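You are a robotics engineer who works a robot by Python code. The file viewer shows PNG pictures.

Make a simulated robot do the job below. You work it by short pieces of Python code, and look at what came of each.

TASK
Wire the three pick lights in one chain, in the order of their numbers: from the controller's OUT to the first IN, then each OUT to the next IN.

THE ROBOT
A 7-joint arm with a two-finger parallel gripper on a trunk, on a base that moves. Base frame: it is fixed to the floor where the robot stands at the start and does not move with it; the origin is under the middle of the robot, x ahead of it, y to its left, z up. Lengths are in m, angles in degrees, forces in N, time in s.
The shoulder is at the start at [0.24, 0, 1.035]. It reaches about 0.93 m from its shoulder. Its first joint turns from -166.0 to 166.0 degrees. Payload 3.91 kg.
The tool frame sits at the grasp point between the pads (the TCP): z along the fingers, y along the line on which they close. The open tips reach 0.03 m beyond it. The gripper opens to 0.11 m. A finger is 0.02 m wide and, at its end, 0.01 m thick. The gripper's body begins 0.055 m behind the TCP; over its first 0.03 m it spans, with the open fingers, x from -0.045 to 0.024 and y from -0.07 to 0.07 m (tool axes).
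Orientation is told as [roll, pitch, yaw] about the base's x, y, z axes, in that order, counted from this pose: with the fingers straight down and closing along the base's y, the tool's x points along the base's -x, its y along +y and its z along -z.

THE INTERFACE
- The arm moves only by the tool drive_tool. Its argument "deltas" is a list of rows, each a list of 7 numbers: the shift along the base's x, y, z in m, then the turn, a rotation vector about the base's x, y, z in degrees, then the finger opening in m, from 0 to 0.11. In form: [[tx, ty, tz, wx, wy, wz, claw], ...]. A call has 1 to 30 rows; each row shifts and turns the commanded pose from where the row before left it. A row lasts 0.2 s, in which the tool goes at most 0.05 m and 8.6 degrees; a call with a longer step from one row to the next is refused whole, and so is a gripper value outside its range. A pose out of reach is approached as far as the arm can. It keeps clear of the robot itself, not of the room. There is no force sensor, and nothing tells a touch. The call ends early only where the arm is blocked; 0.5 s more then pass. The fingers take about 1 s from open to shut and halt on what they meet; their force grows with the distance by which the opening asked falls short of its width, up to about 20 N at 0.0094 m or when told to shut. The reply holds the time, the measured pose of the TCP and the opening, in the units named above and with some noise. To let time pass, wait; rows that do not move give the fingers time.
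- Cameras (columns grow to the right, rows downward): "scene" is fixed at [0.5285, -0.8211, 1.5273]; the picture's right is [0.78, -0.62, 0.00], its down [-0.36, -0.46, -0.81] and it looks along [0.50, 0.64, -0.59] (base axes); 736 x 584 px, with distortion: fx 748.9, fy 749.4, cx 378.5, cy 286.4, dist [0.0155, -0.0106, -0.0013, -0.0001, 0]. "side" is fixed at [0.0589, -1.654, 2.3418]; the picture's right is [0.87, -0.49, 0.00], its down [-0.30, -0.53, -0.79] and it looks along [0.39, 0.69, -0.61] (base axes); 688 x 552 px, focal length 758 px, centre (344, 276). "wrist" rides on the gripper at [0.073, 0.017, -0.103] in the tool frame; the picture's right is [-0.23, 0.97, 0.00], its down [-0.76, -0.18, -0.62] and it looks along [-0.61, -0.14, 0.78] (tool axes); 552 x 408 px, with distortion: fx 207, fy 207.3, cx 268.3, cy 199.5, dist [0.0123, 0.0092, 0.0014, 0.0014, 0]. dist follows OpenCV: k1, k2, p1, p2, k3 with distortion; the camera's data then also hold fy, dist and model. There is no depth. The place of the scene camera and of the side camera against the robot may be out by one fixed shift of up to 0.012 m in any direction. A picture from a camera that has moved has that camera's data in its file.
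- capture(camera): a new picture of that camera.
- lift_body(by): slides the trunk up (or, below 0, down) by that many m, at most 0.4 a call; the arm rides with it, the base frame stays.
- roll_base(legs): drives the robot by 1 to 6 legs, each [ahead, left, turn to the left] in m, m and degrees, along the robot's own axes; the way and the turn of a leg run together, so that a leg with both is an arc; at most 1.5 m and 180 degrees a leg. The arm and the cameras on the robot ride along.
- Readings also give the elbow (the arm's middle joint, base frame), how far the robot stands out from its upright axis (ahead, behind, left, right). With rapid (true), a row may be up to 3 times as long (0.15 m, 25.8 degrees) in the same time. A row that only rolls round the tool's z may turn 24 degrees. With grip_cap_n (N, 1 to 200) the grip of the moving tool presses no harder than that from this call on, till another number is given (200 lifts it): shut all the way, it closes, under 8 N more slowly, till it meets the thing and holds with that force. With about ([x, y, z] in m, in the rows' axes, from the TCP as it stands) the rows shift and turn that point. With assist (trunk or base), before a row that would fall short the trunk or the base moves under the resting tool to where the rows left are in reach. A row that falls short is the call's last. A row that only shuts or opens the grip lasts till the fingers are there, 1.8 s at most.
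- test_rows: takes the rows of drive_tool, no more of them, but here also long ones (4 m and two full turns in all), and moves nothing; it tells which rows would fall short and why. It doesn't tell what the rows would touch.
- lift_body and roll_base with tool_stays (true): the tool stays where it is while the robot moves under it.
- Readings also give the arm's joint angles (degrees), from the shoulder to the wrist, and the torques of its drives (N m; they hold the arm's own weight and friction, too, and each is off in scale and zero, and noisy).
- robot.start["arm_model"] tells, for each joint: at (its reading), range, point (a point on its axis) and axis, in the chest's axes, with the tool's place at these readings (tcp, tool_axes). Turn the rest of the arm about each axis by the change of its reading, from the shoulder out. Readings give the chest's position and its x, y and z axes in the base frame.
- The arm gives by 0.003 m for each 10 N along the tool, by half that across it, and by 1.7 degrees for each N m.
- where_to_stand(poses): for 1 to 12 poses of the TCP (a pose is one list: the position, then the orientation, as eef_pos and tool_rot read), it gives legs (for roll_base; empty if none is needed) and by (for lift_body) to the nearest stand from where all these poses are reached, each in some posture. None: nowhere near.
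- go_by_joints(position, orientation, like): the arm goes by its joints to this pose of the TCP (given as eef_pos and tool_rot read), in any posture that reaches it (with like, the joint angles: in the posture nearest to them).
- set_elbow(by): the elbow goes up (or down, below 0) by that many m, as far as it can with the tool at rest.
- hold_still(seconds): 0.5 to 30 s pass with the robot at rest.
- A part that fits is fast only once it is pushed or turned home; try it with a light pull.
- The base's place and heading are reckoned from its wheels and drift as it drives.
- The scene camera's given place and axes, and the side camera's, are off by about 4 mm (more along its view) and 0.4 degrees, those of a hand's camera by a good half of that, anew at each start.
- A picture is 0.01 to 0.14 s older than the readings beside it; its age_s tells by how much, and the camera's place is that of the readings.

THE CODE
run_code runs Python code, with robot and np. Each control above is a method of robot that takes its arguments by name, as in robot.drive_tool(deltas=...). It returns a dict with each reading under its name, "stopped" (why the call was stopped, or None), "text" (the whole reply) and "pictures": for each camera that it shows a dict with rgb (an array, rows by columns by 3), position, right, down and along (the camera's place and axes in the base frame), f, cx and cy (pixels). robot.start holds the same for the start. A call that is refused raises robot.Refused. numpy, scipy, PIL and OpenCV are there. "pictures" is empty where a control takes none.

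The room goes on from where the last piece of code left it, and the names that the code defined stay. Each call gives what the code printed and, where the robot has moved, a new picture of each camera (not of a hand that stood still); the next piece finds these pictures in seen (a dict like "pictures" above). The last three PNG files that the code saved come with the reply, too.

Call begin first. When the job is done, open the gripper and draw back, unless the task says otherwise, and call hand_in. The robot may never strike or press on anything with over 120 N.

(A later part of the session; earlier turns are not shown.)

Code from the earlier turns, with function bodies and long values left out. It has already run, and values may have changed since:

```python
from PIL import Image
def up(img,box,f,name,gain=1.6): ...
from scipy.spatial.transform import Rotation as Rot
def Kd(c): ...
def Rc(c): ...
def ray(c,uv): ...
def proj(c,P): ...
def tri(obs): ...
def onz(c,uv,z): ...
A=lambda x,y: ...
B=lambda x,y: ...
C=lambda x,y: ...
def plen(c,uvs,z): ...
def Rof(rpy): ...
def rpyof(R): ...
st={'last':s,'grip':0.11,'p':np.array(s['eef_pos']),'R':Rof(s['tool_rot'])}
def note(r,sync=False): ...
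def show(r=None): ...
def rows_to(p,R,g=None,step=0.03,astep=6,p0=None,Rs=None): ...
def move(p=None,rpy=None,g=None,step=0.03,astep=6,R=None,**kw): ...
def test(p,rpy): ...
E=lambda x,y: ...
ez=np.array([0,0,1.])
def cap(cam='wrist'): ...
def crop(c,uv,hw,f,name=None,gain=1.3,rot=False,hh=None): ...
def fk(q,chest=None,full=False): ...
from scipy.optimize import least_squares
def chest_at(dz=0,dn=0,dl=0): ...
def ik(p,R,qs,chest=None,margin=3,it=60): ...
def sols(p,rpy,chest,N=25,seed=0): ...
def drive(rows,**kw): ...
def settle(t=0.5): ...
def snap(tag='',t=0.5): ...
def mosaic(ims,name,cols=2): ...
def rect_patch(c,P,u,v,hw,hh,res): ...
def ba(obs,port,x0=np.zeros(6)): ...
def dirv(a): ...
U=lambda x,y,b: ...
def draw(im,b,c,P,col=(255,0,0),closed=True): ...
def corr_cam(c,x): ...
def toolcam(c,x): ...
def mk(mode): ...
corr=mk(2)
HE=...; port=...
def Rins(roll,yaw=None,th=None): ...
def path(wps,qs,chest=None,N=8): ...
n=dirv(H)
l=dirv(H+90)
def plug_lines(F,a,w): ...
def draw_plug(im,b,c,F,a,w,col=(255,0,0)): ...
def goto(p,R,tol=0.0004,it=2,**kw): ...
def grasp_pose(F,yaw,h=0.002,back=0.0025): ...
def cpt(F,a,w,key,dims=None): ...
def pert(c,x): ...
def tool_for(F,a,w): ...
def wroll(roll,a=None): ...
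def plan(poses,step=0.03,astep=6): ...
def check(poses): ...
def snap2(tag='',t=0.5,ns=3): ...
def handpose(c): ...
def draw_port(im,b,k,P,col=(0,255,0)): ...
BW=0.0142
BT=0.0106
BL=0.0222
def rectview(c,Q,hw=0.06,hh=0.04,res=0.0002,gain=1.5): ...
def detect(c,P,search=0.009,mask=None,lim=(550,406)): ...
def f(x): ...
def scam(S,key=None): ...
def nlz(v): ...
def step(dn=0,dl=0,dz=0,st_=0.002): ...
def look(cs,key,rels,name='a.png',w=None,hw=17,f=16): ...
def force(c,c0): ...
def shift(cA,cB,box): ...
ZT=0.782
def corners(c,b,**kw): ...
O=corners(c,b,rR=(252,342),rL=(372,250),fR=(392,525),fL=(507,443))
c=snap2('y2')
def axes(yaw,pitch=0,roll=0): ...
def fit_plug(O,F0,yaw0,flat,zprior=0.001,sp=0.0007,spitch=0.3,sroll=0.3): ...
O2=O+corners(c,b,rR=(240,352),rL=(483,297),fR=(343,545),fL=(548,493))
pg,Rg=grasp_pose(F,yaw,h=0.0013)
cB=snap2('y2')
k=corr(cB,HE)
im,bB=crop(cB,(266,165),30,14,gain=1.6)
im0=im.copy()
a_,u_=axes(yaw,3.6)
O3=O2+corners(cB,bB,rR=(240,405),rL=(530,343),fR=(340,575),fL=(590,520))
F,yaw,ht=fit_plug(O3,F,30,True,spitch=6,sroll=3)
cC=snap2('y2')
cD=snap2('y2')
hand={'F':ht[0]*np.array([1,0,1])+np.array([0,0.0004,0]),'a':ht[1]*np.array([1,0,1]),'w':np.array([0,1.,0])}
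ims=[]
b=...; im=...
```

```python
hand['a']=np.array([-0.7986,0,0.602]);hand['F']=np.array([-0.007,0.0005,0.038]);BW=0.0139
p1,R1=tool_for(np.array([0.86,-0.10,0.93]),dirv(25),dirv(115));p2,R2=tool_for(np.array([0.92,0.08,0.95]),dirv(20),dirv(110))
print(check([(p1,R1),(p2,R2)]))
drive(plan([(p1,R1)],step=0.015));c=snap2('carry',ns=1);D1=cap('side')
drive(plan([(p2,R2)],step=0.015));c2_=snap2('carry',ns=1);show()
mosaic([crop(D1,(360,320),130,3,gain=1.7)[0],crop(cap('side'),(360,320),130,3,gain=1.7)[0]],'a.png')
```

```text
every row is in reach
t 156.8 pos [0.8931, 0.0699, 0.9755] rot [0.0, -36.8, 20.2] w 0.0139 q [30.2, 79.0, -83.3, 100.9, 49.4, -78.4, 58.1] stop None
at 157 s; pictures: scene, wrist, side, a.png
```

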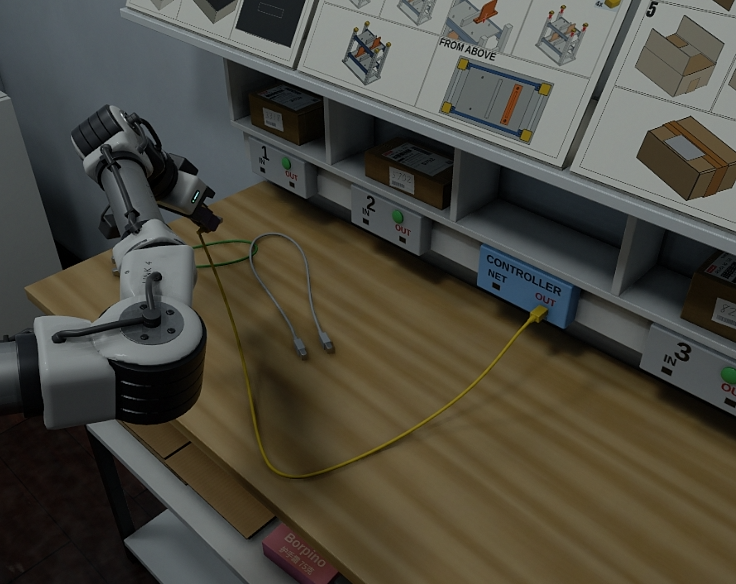

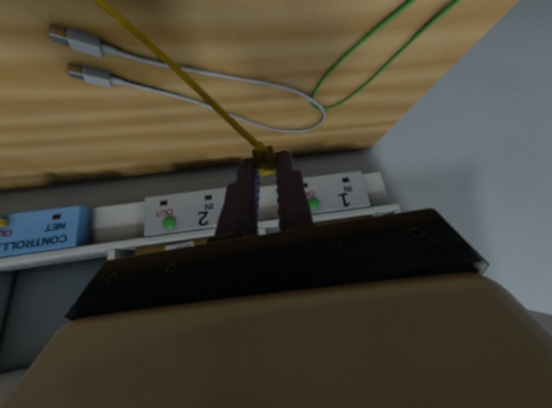

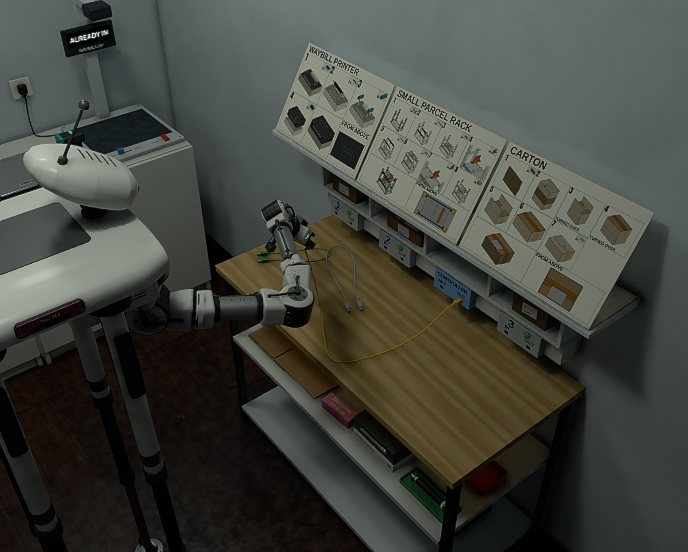

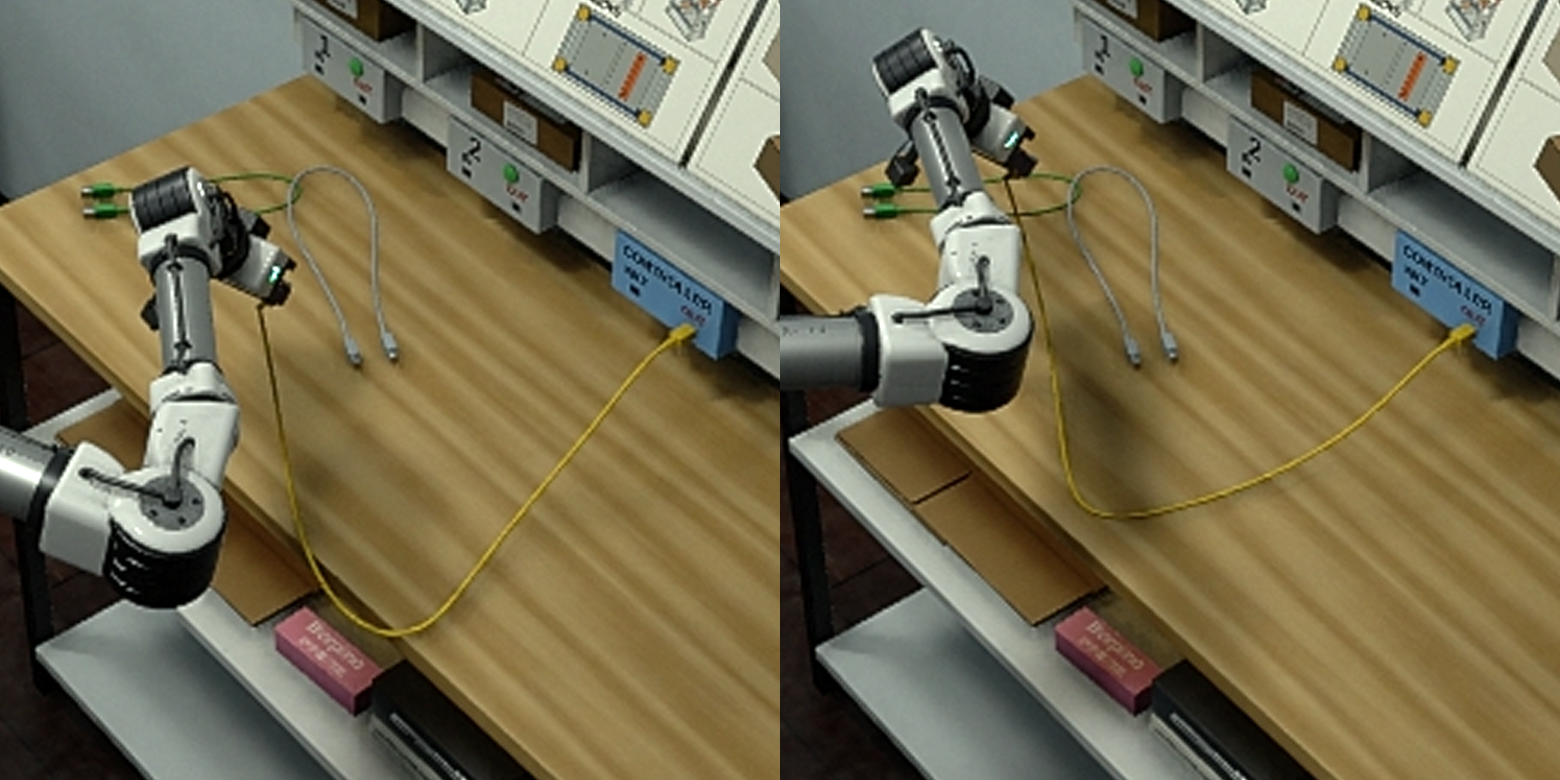

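```python
r=robot.roll_base(legs=[[0.11,0,0]],tool_stays=True);note(r,True);show()
r=robot.roll_base(legs=[[0.08,0.13,0]]);note(r,True);r=settle();note(r,True);show();print(r['robot x, y, heading'])
P=port['1in'].copy();P[2]=0.894
p,R=tool_for(P-0.06*n-0.012*ez,n,l);print(check([(p,R)]))
drive(plan([(p,R)],step=0.012));c=snap2('ins');show();print(p)
k=corr(c,HE);im,b=crop(c,(270,185),45,10,gain=1.5);draw_plug(im,b,k,*handpose(c));draw_port(im,b,k,P);Image.fromarray(im).save('a.png')
```

```text
t 159.5 pos [0.8936, 0.0685, 0.9743] rot [-0.2, -36.6, 20.2] w 0.0139 q [35.7, 77.7, -85.3, 121.9, 47.0, -88.5, 70.1] stop None
t 161.8 pos [0.9541, 0.2071, 0.9766] rot [-0.2, -36.6, 20.2] w 0.0139 q [35.7, 77.7, -85.3, 121.9, 47.0, -88.4, 70.1] stop None
[0.2571, -0.0944, 8.2]
every row is in reach
t 164.9 pos [1.0228, 0.2559, 0.9062] rot [0.1, -37.2, 8.8] w 0.0139 q [23.7, 73.5, -88.5, 101.6, 38.0, -85.4, 76.3] stop None
[1.0235 0.2585 0.9081]
at 165 s; pictures: scene, wrist, side, a.png
```

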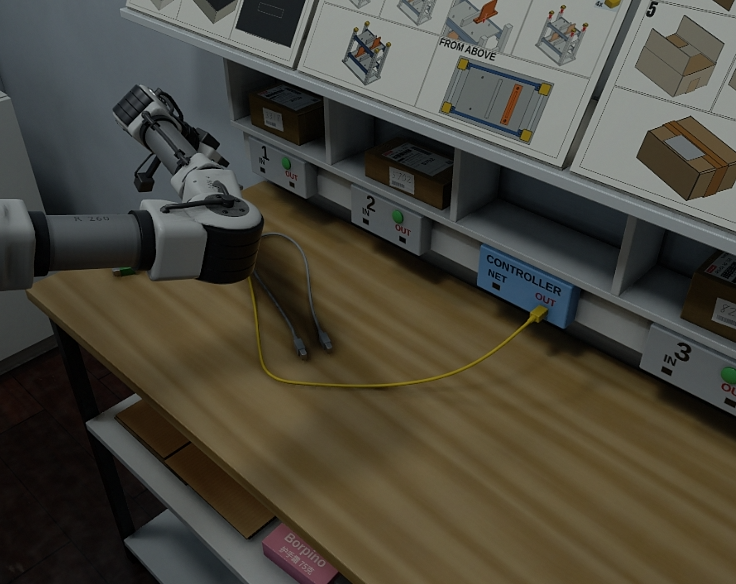

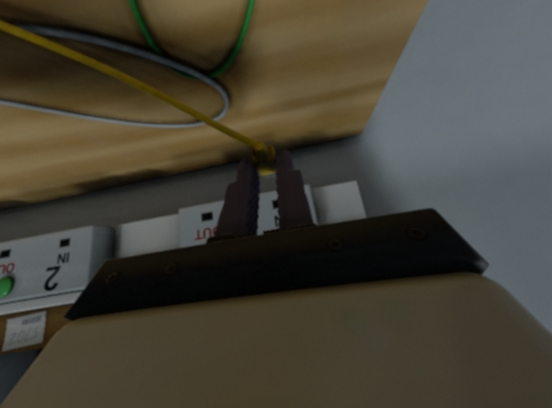

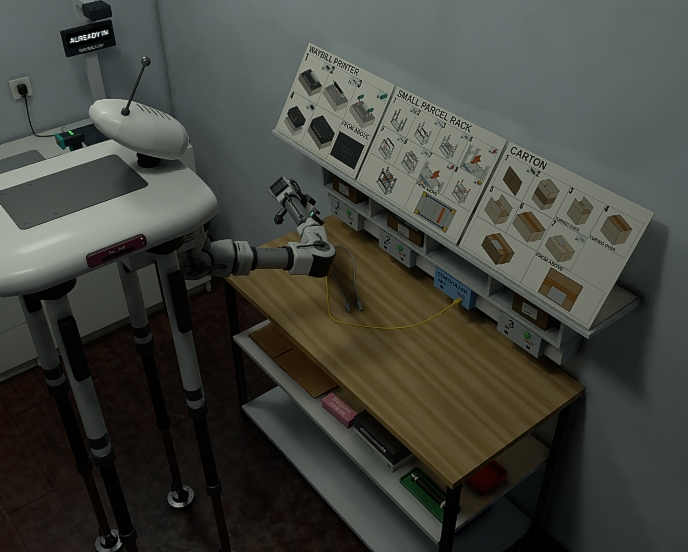

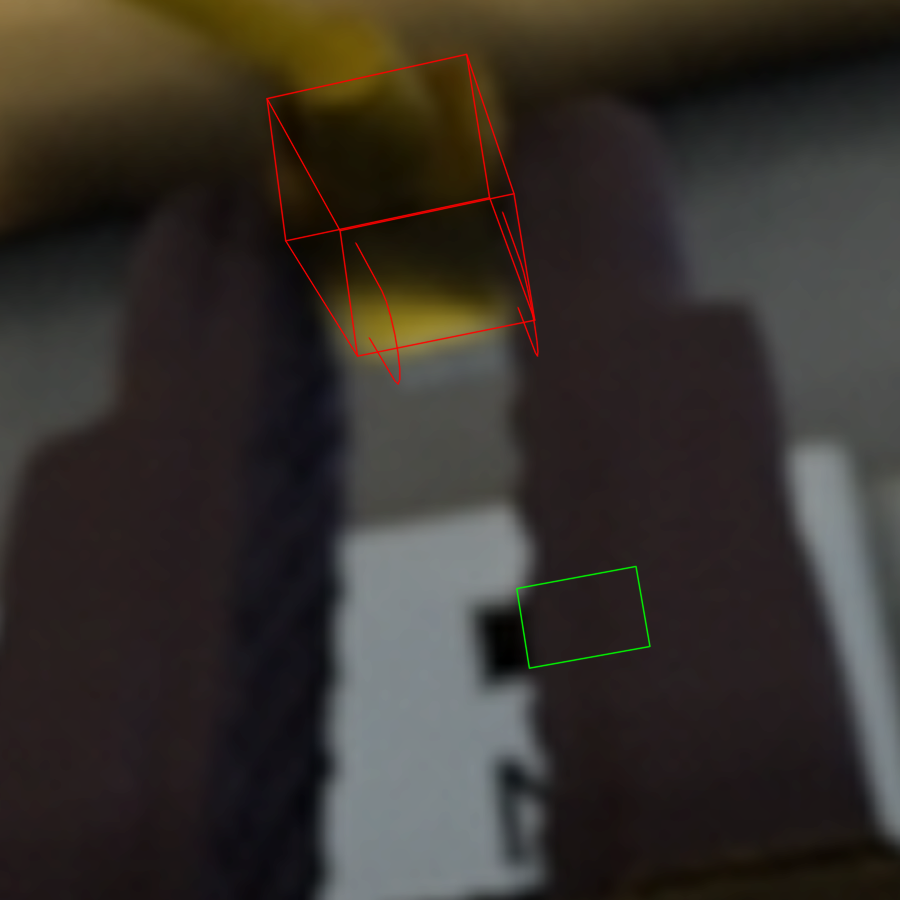

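```python
pm={}
for i,(a_,b_) in enumerate([('1in','1out'),('2in','2out'),('net','cout'),('3in','3out')]):
    pm[a_]=1.1403*n+(0.1025-0.2597*i)*l+0.894*ez;pm[b_]=pm[a_]-0.0795*l
def locate(cs_keys,key,d0=np.zeros(3),verbose=True,yaw_sd=0.3):
    # frame shift d (n,l,z) and yaw of the port map about port 'key', each view with its own reading error
    obs_=[]
    for i,(c,ks_) in enumerate(cs_keys):
        k=corr(c,HE)
        for kk_ in ks_:
            D_=detect(k,pm[kk_]+d0,0.004);obs_.append((i,kk_,D_['uv']))
            if verbose: print('  det',i,kk_,np.round(D_['x'][:4],2),round(D_['rms'],3))
    N=len(cs_keys)
    def f(x):
        Rz=Rot.from_rotvec([0,0,x[3]]).as_matrix();res=[];ks=[pert(c,x[4+6*i:10+6*i]) for i,(c,_) in enumerate(cs_keys)]
        for i,kk_,u in obs_: res+=list((proj(ks[i],pm[key]+x[:3]+Rz@(pm[kk_]-pm[key]))-u)/(0.15 if kk_==key else 0.3))
        for i in range(N): res+=list(x[4+6*i:7+6*i]/0.0006)+list(x[7+6*i:10+6*i]/np.radians(0.12))
        return res+[x[0]/0.01,x[1]/0.01,x[2]/0.002,x[3]/np.radians(yaw_sd)]
    o=least_squares(f,np.r_[d0,np.zeros(1+6*N)],x_scale=1e-3);x=o.x
    c=cs_keys[-1][0];Fh,a_,w_=handpose(c);Fh=c['eef']+x[-6:-3]+Rot.from_rotvec(x[-3:]).apply(Fh-c['eef'])
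    rel=nlz(Fh-pm[key]-x[:3])*1e3
    print('shift',nlz(x[:3])*1e3,'yaw',np.degrees(x[3]),'rms',np.sqrt(np.mean(np.square(o.fun))),'plug rel',rel)
    return x[:3],rel
cA=c
move(st['p']+0.008*l+0.02*n-0.006*ez,step=0.01);c=snap2('ins');show()
d,rel=locate([(cA,['1out','2in']),(c,['1out','2in','1in'])],'1in',-0.004*l)
k=corr(c,HE);im,b=crop(c,(270,185),45,10,gain=1.5);draw_plug(im,b,k,*handpose(c));draw_port(im,b,k,pm['1in']+d);Image.fromarray(im).save('a.png')
```

```text
t 166.4 pos [1.0417, 0.269, 0.9015] rot [0.1, -37.2, 8.8] w 0.0139 q [21.2, 74.1, -88.4, 96.4, 38.6, -82.9, 75.1] stop None
  det 0 1out [ 4.41 -0.89  6.22  4.12] 0.022
  det 0 2in [ 4.6  -0.77  6.3   4.16] 0.023
  det 1 1out [ 2.92 -1.82  6.17  4.2 ] 0.018
  det 1 2in [ 2.96 -1.67  6.26  4.22] 0.022
  det 1 1in [ 2.77 -1.99  5.88  3.88] 0.231
shift [-0.4471 -7.3013  1.518 ] yaw 0.022931074464349527 rms 0.4388932598143068 plug rel [-40.8906  11.2888 -20.5295]
at 166 s; pictures: scene, wrist, side, a.png
```

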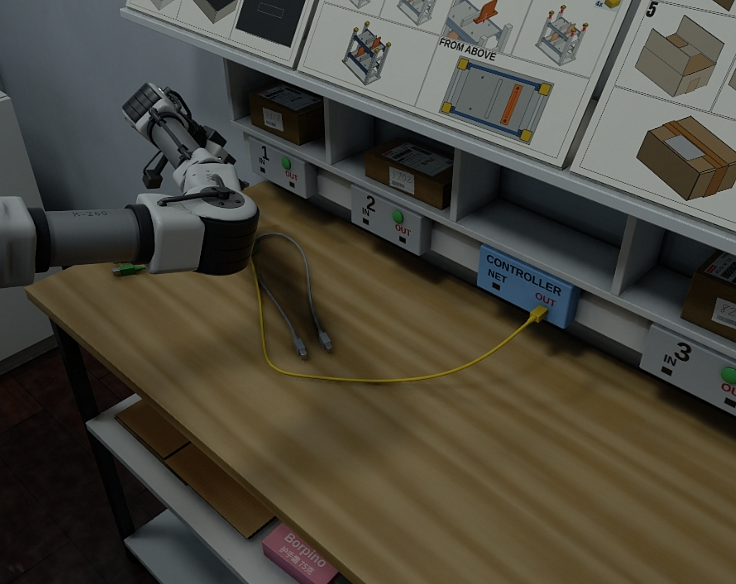

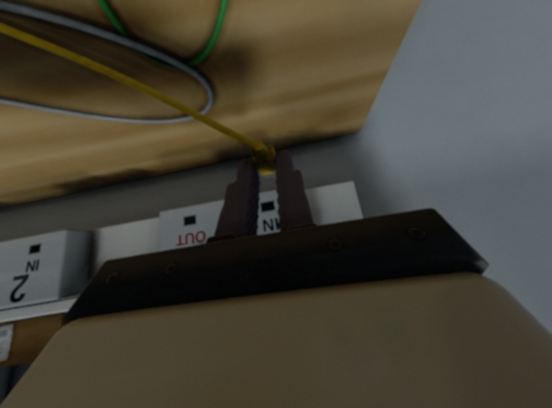

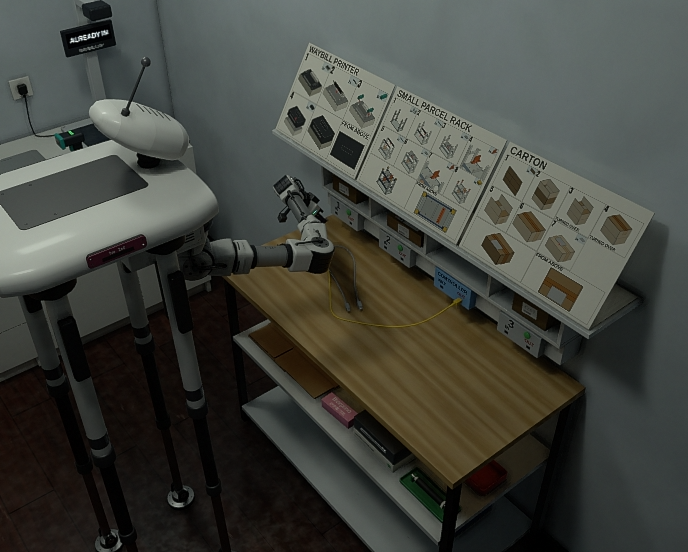

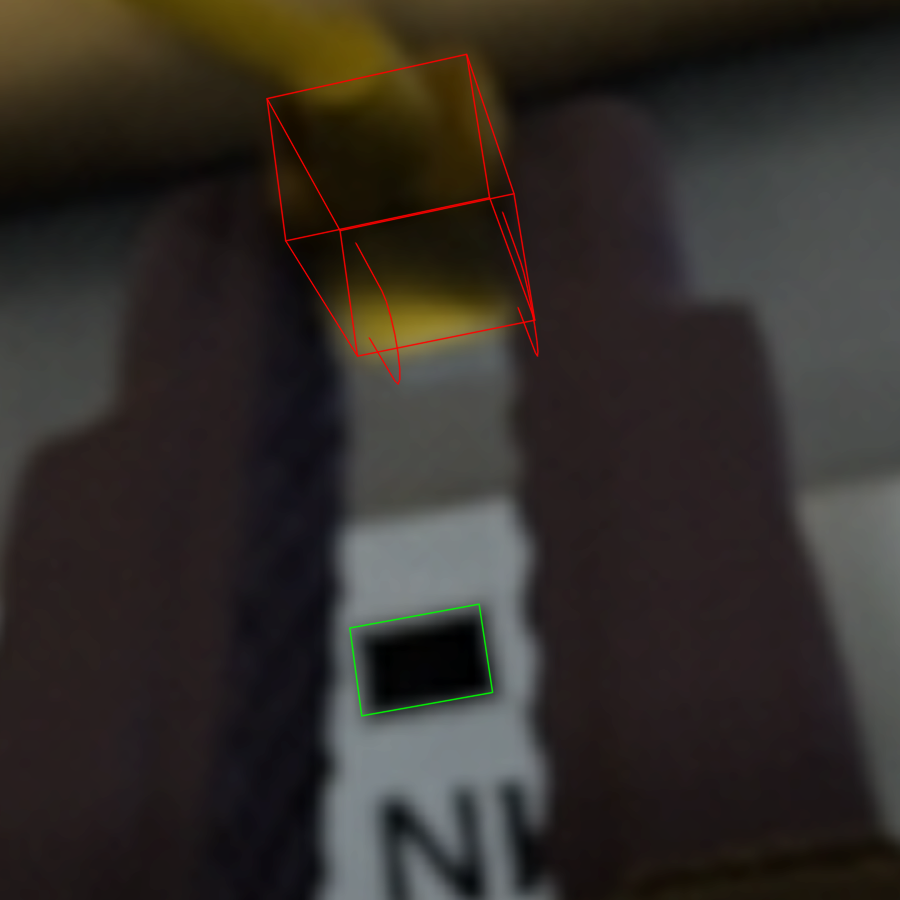

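```python
def mv(dn=0,dl=0,dz=0,st_=0.006): move(st['p']+(dn*n+dl*l+dz*ez)*1e-3,step=st_)
mv(-19-rel[0],-rel[1],-rel[2]);c=snap2('ins');show()
d,rel=locate([(c,['1out','2in'])],'1in',d,yaw_sd=0.1)
k=corr(c,HE);im,b=crop(c,(270,170),30,14,gain=1.8);draw_plug(im,b,k,*handpose(c));draw_port(im,b,k,pm['1in']+d)
ks=scam(c['S'],'1in');im2,bs=crop(c['S'],proj(ks,port['1in']-0.012*n),21,20,gain=1.8);draw_plug(im2,bs,ks,port['1in']+(rel[0]*n+rel[1]*l+rel[2]*ez)*1e-3,n,l)
mosaic([im,im2],'a.png')
```

```text
t 169.1 pos [1.0639, 0.2598, 0.9203] rot [0.1, -37.2, 8.8] w 0.0139 q [21.5, 76.0, -86.6, 93.9, 41.1, -81.8, 71.9] stop None
  det 0 1out [0.41 1.43 6.23 4.25] 0.017
  det 0 2in [0.25 1.74 6.41 4.36] 0.015
shift [-0.1384 -7.8537 -0.0375] yaw -0.00826440003802418 rms 0.2502718680804011 plug rel [-20.4893  -0.0828   0.3054]
at 169 s; pictures: scene, wrist, side, a.png
```

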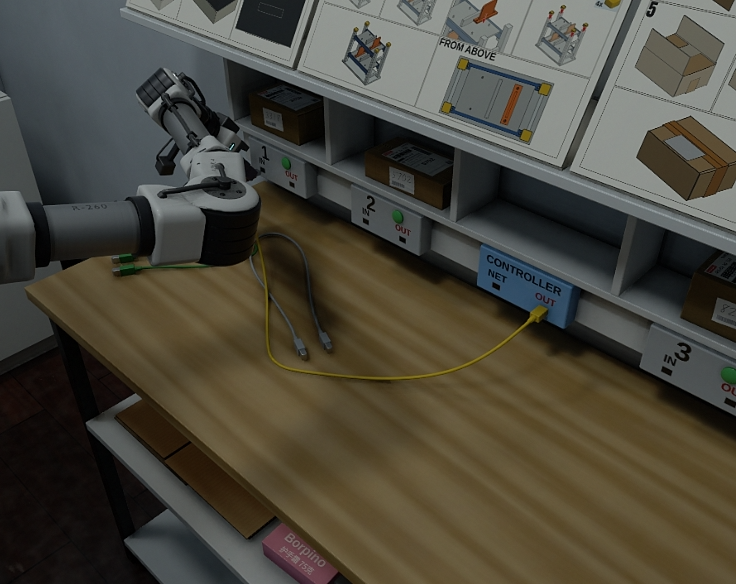

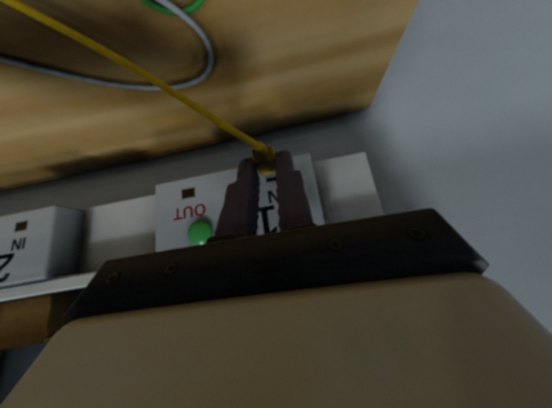

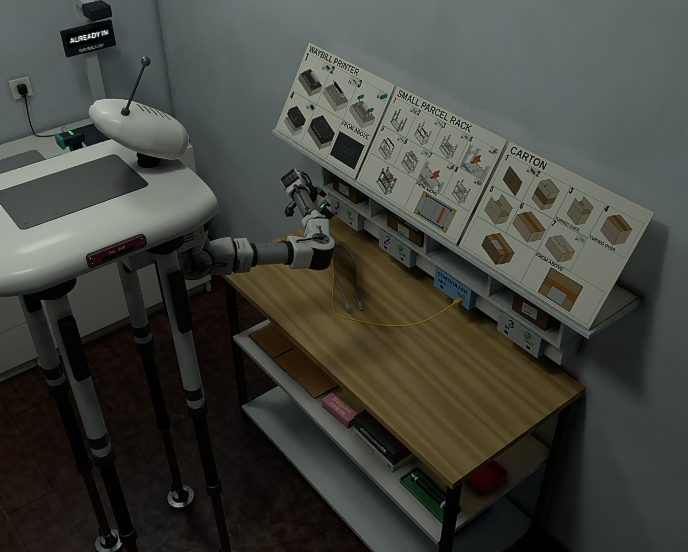

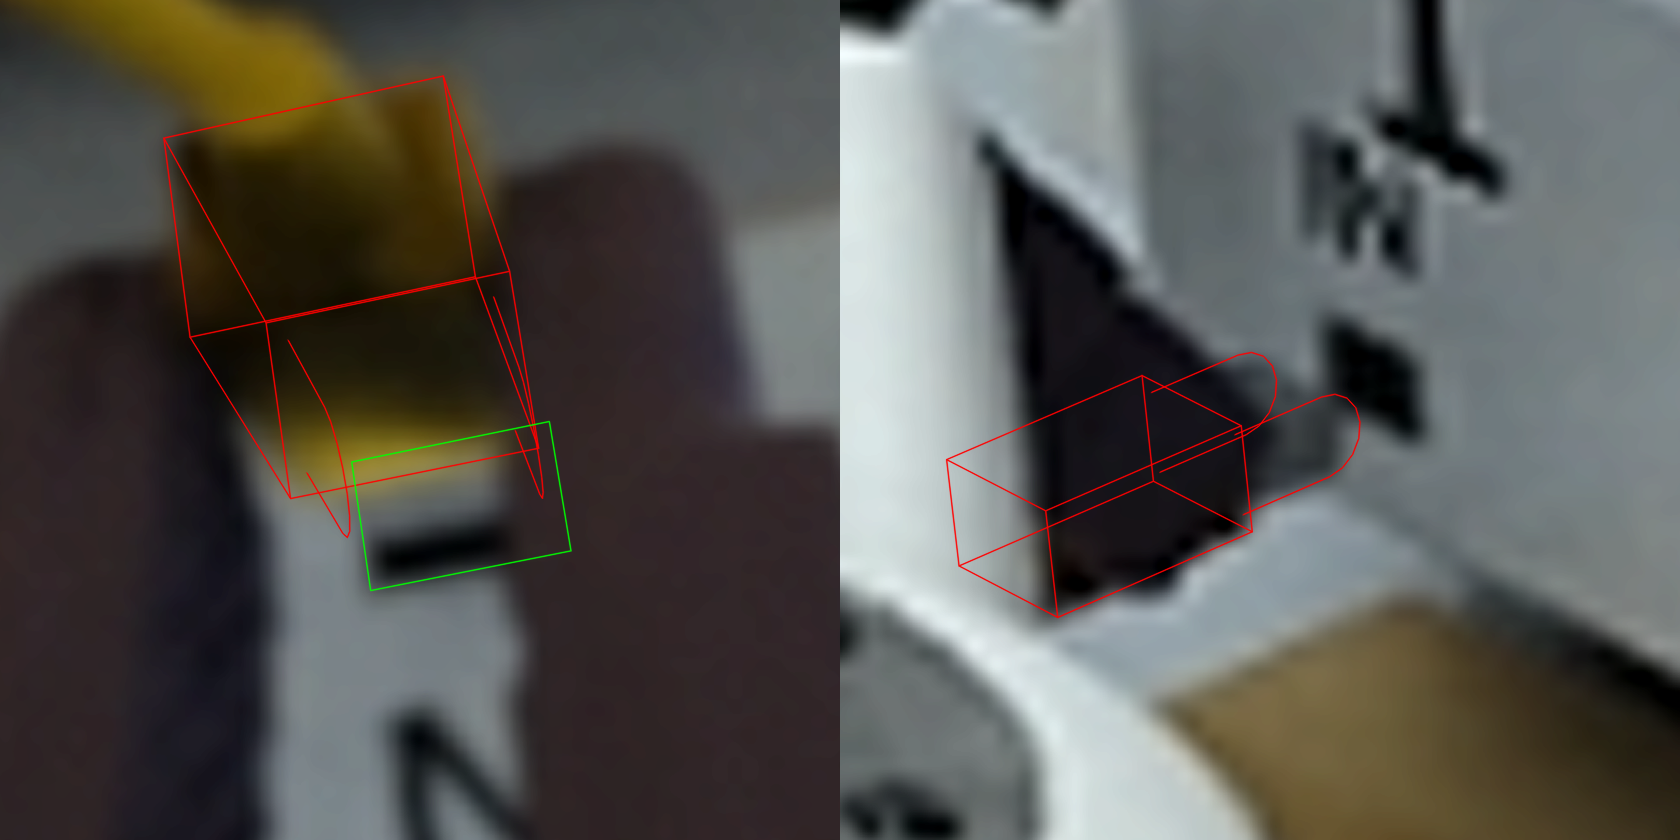

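```python
def adv(dn=0,dl=0,dz=0,key=None,lm=None,ref=None):
    global d
    mv(dn,dl,dz,0.002);c=snap2('ins',ns=2)
    Fv=force(c,ref) if ref is not None else np.zeros(3)
    print('step',dn,dl,dz,'F',np.round(Fv,1),'w',st['last']['gripper_width'],end=' | ')
    rel=None
    if lm: _,rel=locate([(c,lm)],key,d,verbose=False,yaw_sd=0.1)
    else: print('meas rel',nlz(handpose(c)[0]-pm[key]-d)*1e3)
    c['rel']=rel;c['F']=Fv;return c
A_=dict(key='1in',lm=['1out','2in'])
ref=adv(3,0,-0.1,**A_)
cs=[ref]
for i in range(4):
    x=adv(2,ref=ref,**A_);cs.append(x)
    if x['F'][0]>5: break
look(cs[-3:],'1in',[x['rel'] for x in cs[-3:]])
```

```text
step 3 0 -0.1 F [0. 0. 0.] w 0.0139 | shift [-0.5503 -7.6323  0.4803] yaw -0.012180614368050041 rms 0.26467265698963466 plug rel [-17.1497  -0.3511   0.0402]
step 2 0 0 F [-0.   0.1 -0. ] w 0.0139 | shift [ 0.6974 -7.1226  1.2678] yaw -0.014942106508109109 rms 0.30428973456938785 plug rel [-15.0793   0.3477  -0.1192]
step 2 0 0 F [ 0.1  0.  -0.1] w 0.0139 | shift [-0.1487 -7.9919  1.33  ] yaw -0.016397645220873676 rms 0.3289977297975687 plug rel [-13.6761   0.2236  -0.1871]
step 2 0 0 F [0.1 0.  0.8] w 0.0139 | shift [ 1.3994 -8.0742  0.9144] yaw -0.0169017840733139 rms 0.3220255663679749 plug rel [-12.074    0.4192   0.4664]
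step 2 0 0 F [2.2 1.  0.2] w 0.0139 | shift [-27.2187   9.8093  12.8811] yaw -0.06941805172800185 rms 1.9974051278239218 plug rel [ 17.2694 -16.864  -11.1797]
at 175 s; pictures: scene, wrist, side, a.png
```

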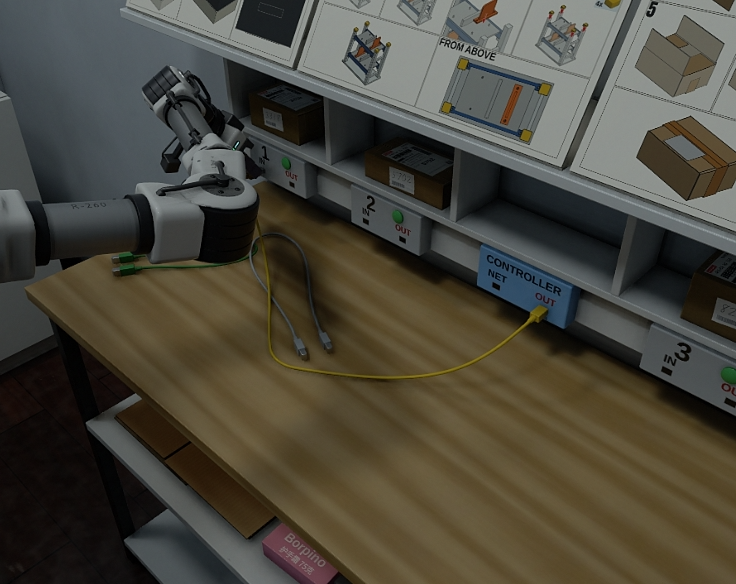

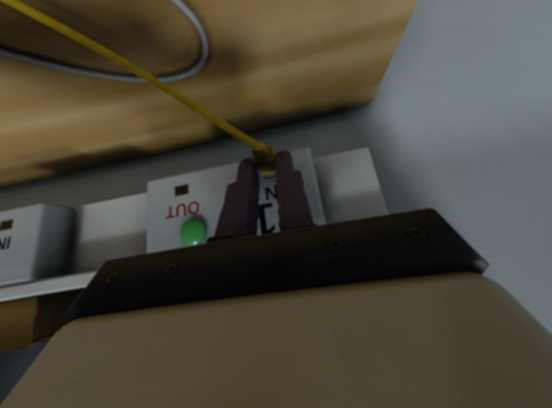

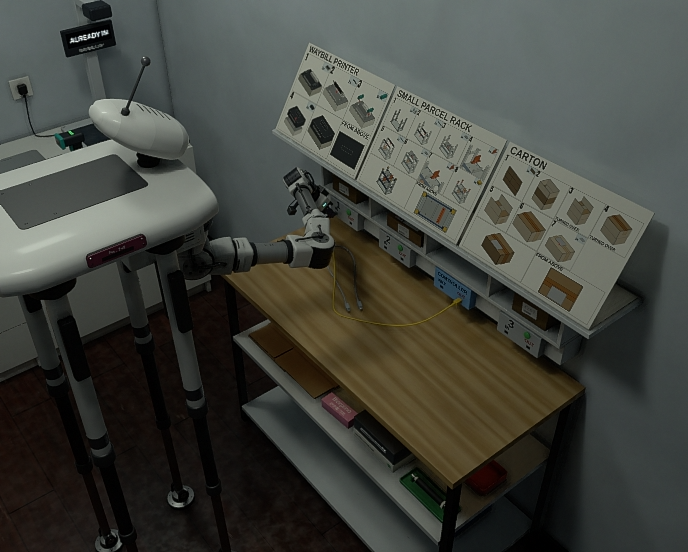

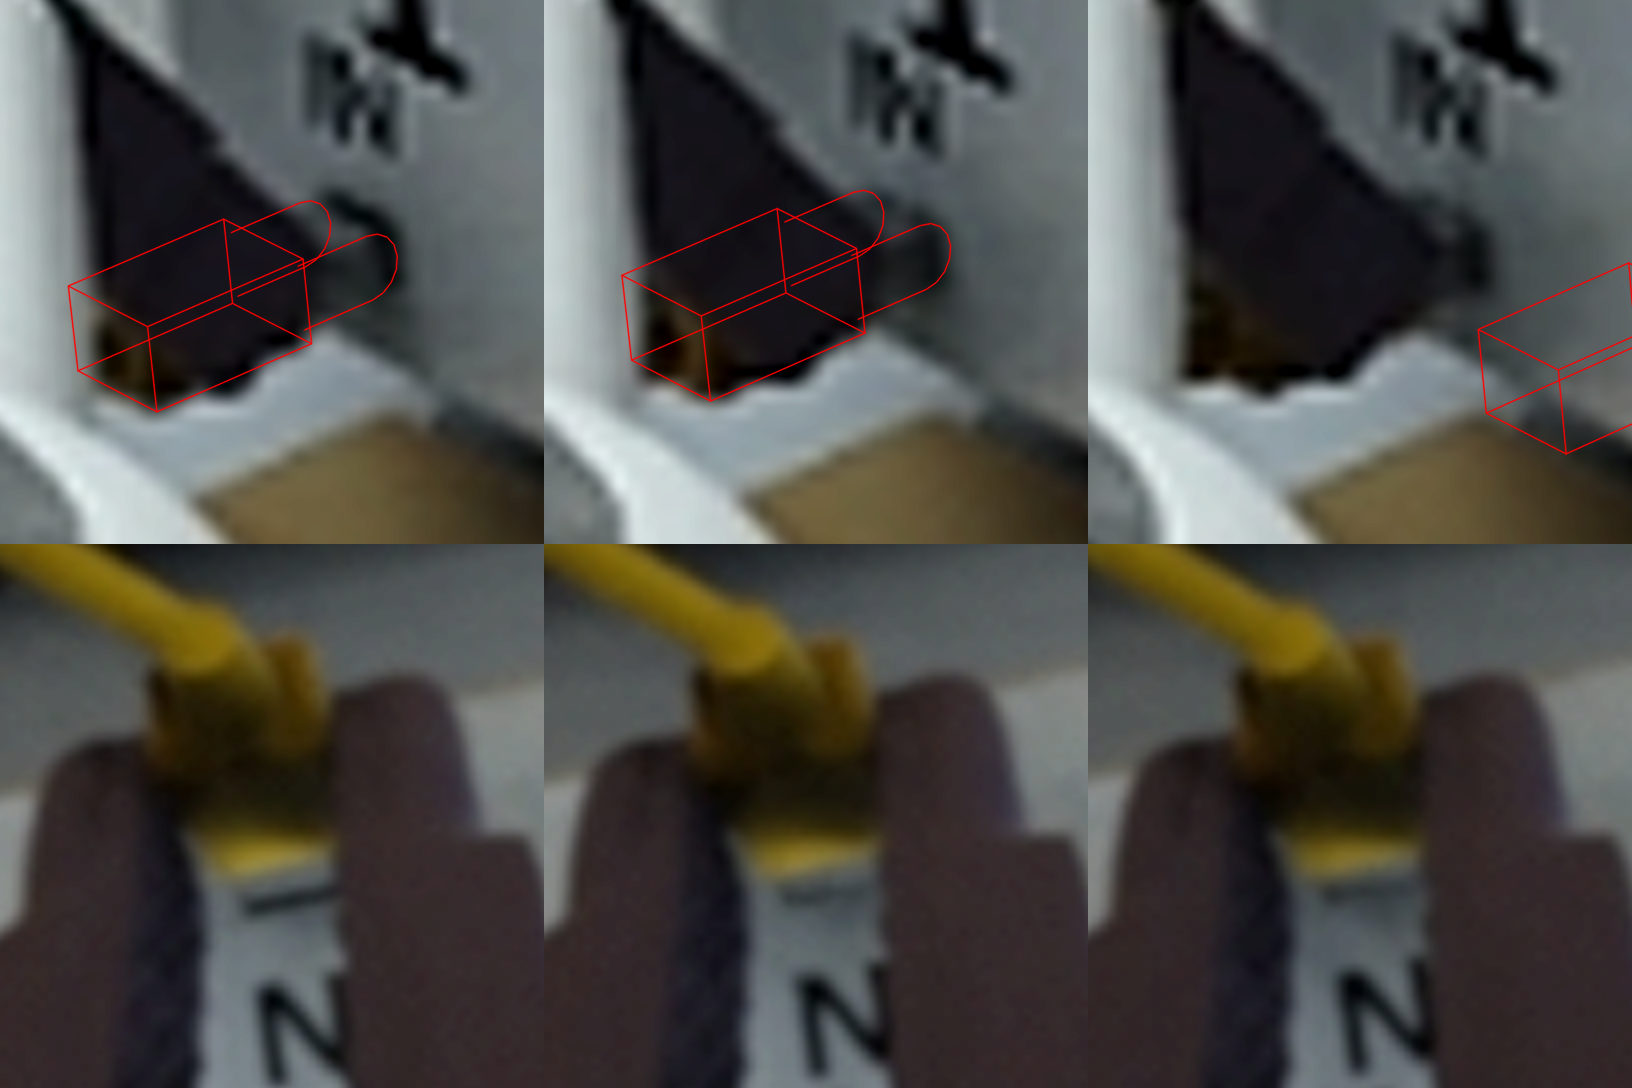

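```python
d=(0.2*n-7.8*l+0.8*ez)*1e-3
cs=[]
for i in range(9):
    x=adv(2,-0.2 if i==0 else 0,0,key='1in',ref=ref);cs.append(x)
    if x['F'][0]>13.5: break
    if x['F'][0]>7 and nlz(handpose(x)[0]-pm['1in']-d)[0]<-0.009: print('blocked?');break
look(cs[-3:],'1in',[(0,0,0)]*3)
```

```text
step 2 -0.2 0 F [3.4 0.8 0.2] w 0.0139 | meas rel [-9.2398  0.7043  1.5646]
step 2 0 0 F [3.  0.4 0.3] w 0.0139 | meas rel [-6.7046 -1.0241  1.2661]
step 2 0 0 F [5.3 0.5 0.4] w 0.0139 | meas rel [-6.1622 -0.4103  0.7647]
step 2 0 0 F [7.3 0.9 0.7] w 0.0139 | meas rel [-5.8736  0.7941  0.7659]
step 2 0 0 F [9.4 1.2 1.1] w 0.0139 | meas rel [-4.0712  1.9344  1.168 ]
step 2 0 0 F [7.8 0.9 1. ] w 0.0139 | meas rel [-0.6966  0.9696  1.5665]
step 2 0 0 F [10.1  1.2  1.3] w 0.0139 | meas rel [-0.1725  0.3189  1.568 ]
step 2 0 0 F [14.1  2.   1.9] w 0.0139 | meas rel [-0.1502  0.336   1.6691]
at 182 s; pictures: scene, wrist, side, a.png
```

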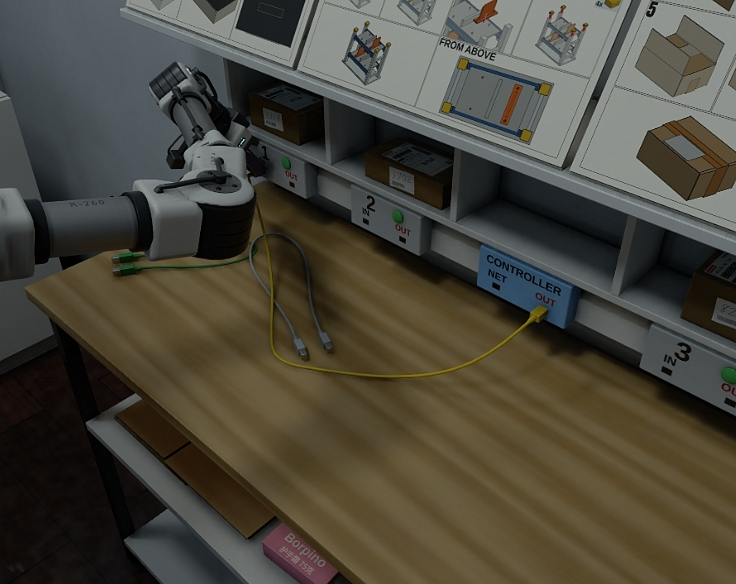

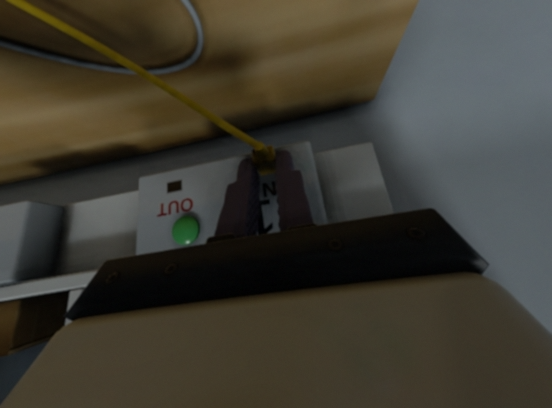

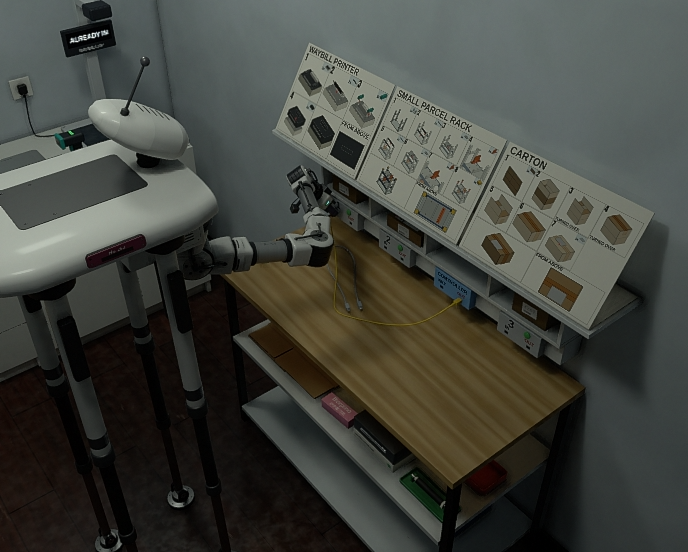

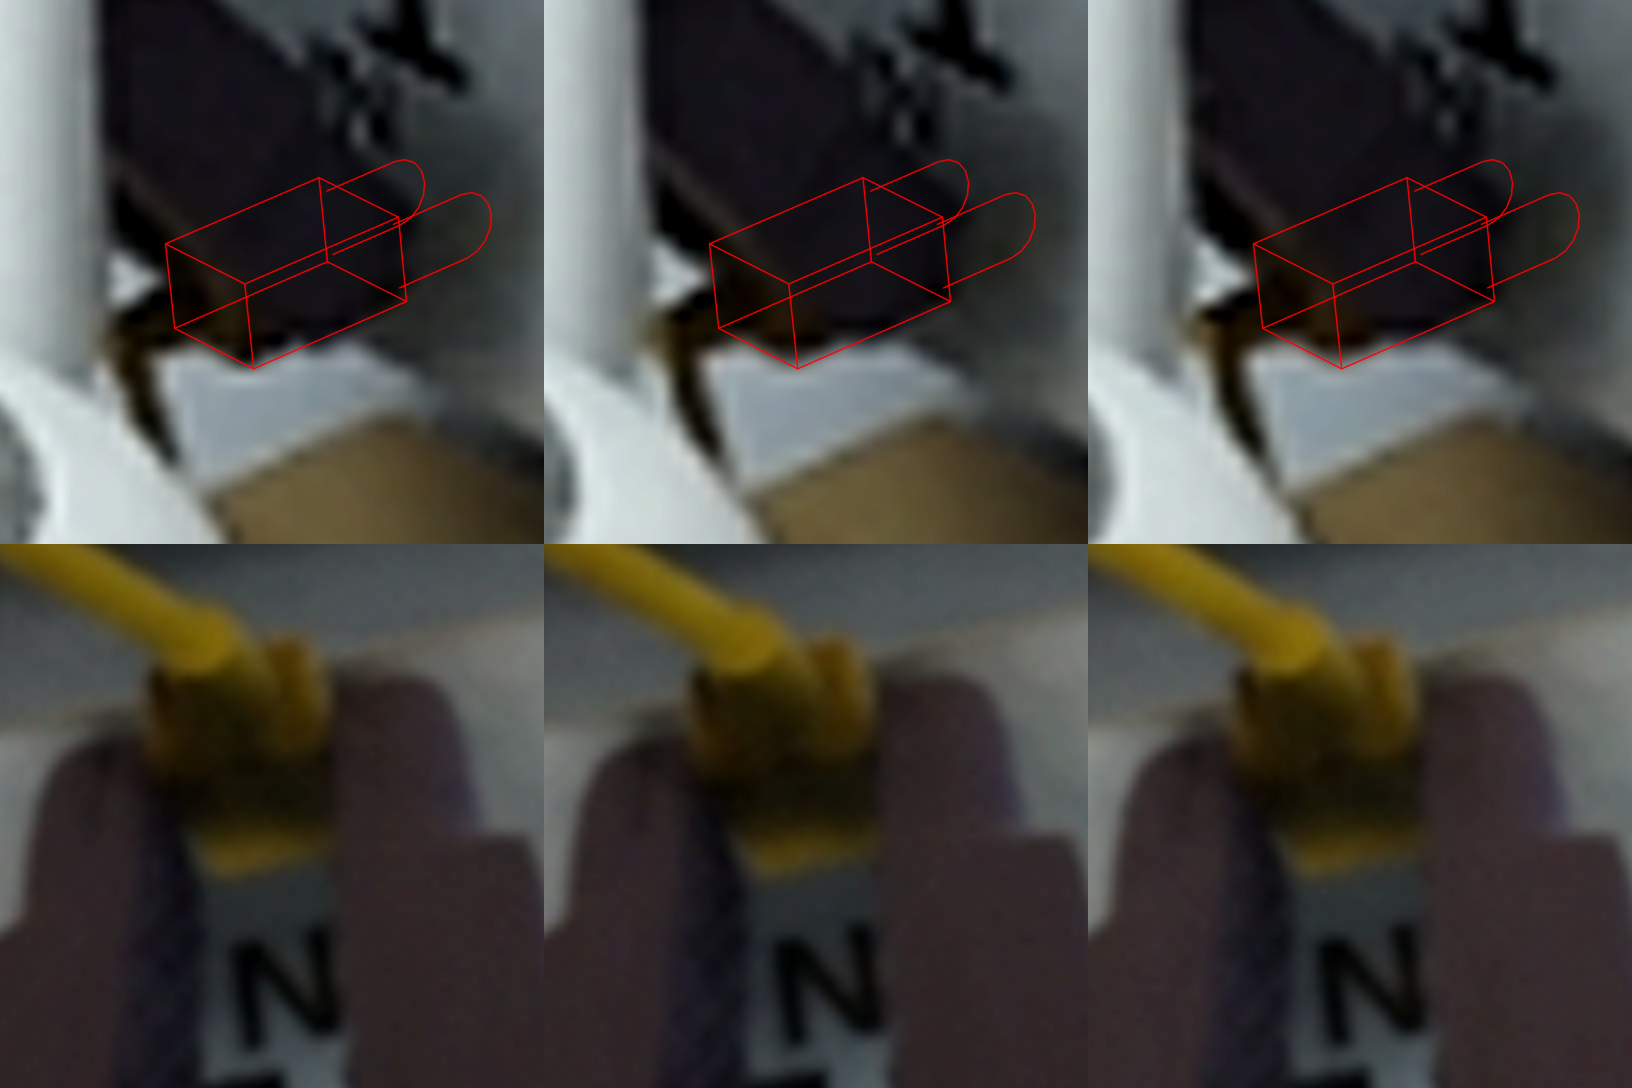

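```python
x=adv(-6,key='1in',ref=ref);x=adv(-2.2,key='1in',ref=ref)
print('wrist shift',shift(cs[-1]['rgb'],x['rgb'],(140,160,215,240)))
x=adv(2,key='1in',ref=ref)
drive([[0,0,0,0,0,0,0.03]]);settle(0.5)
zt=st['R'][:,2].copy()
move(st['p']-0.05*zt,step=0.01);c=snap2('rel');show()
k=corr(c,HE);im,b=crop(c,proj(k,pm['1in']+d-0.01*n),30,14,gain=1.8);draw_plug(im,b,k,pm['1in']+d,n,l)
move(st['p']-0.12*n+0.04*ez,step=0.02);c=snap2('rel');show()
ks=scam(c['S'],'1in');im2,bs=crop(c['S'],proj(ks,port['1in']-0.012*n),21,20,gain=1.8);draw_plug(im2,bs,ks,port['1in'],n,l)
mosaic([im,im2],'a.png')
```

```text
step -6 0 0 F [ 2.2 -1.2  0.7] w 0.0139 | meas rel [-0.1801  0.3004  1.5158]
step -2.2 0 0 F [-2.2 -1.   0.1] w 0.0139 | meas rel [-0.3482 -0.707   1.0155]
wrist shift [0.2704 0.3432]
step 2 0 0 F [ 0.1 -0.3 -0.1] w 0.0139 | meas rel [-0.432  -0.6726  0.9158]
t 189.1 pos [1.0559, 0.2584, 0.9619] rot [0.2, -37.1, 8.9] w 0.03 q [21.8, 78.3, -83.3, 96.6, 43.7, -85.9, 71.5] stop None
t 191.5 pos [0.9379, 0.2407, 1.0031] rot [0.2, -37.1, 8.9] w 0.03 q [25.4, 79.6, -81.6, 119.0, 46.8, -100.6, 83.8] stop None
at 191 s; pictures: scene, wrist, side, a.png
```

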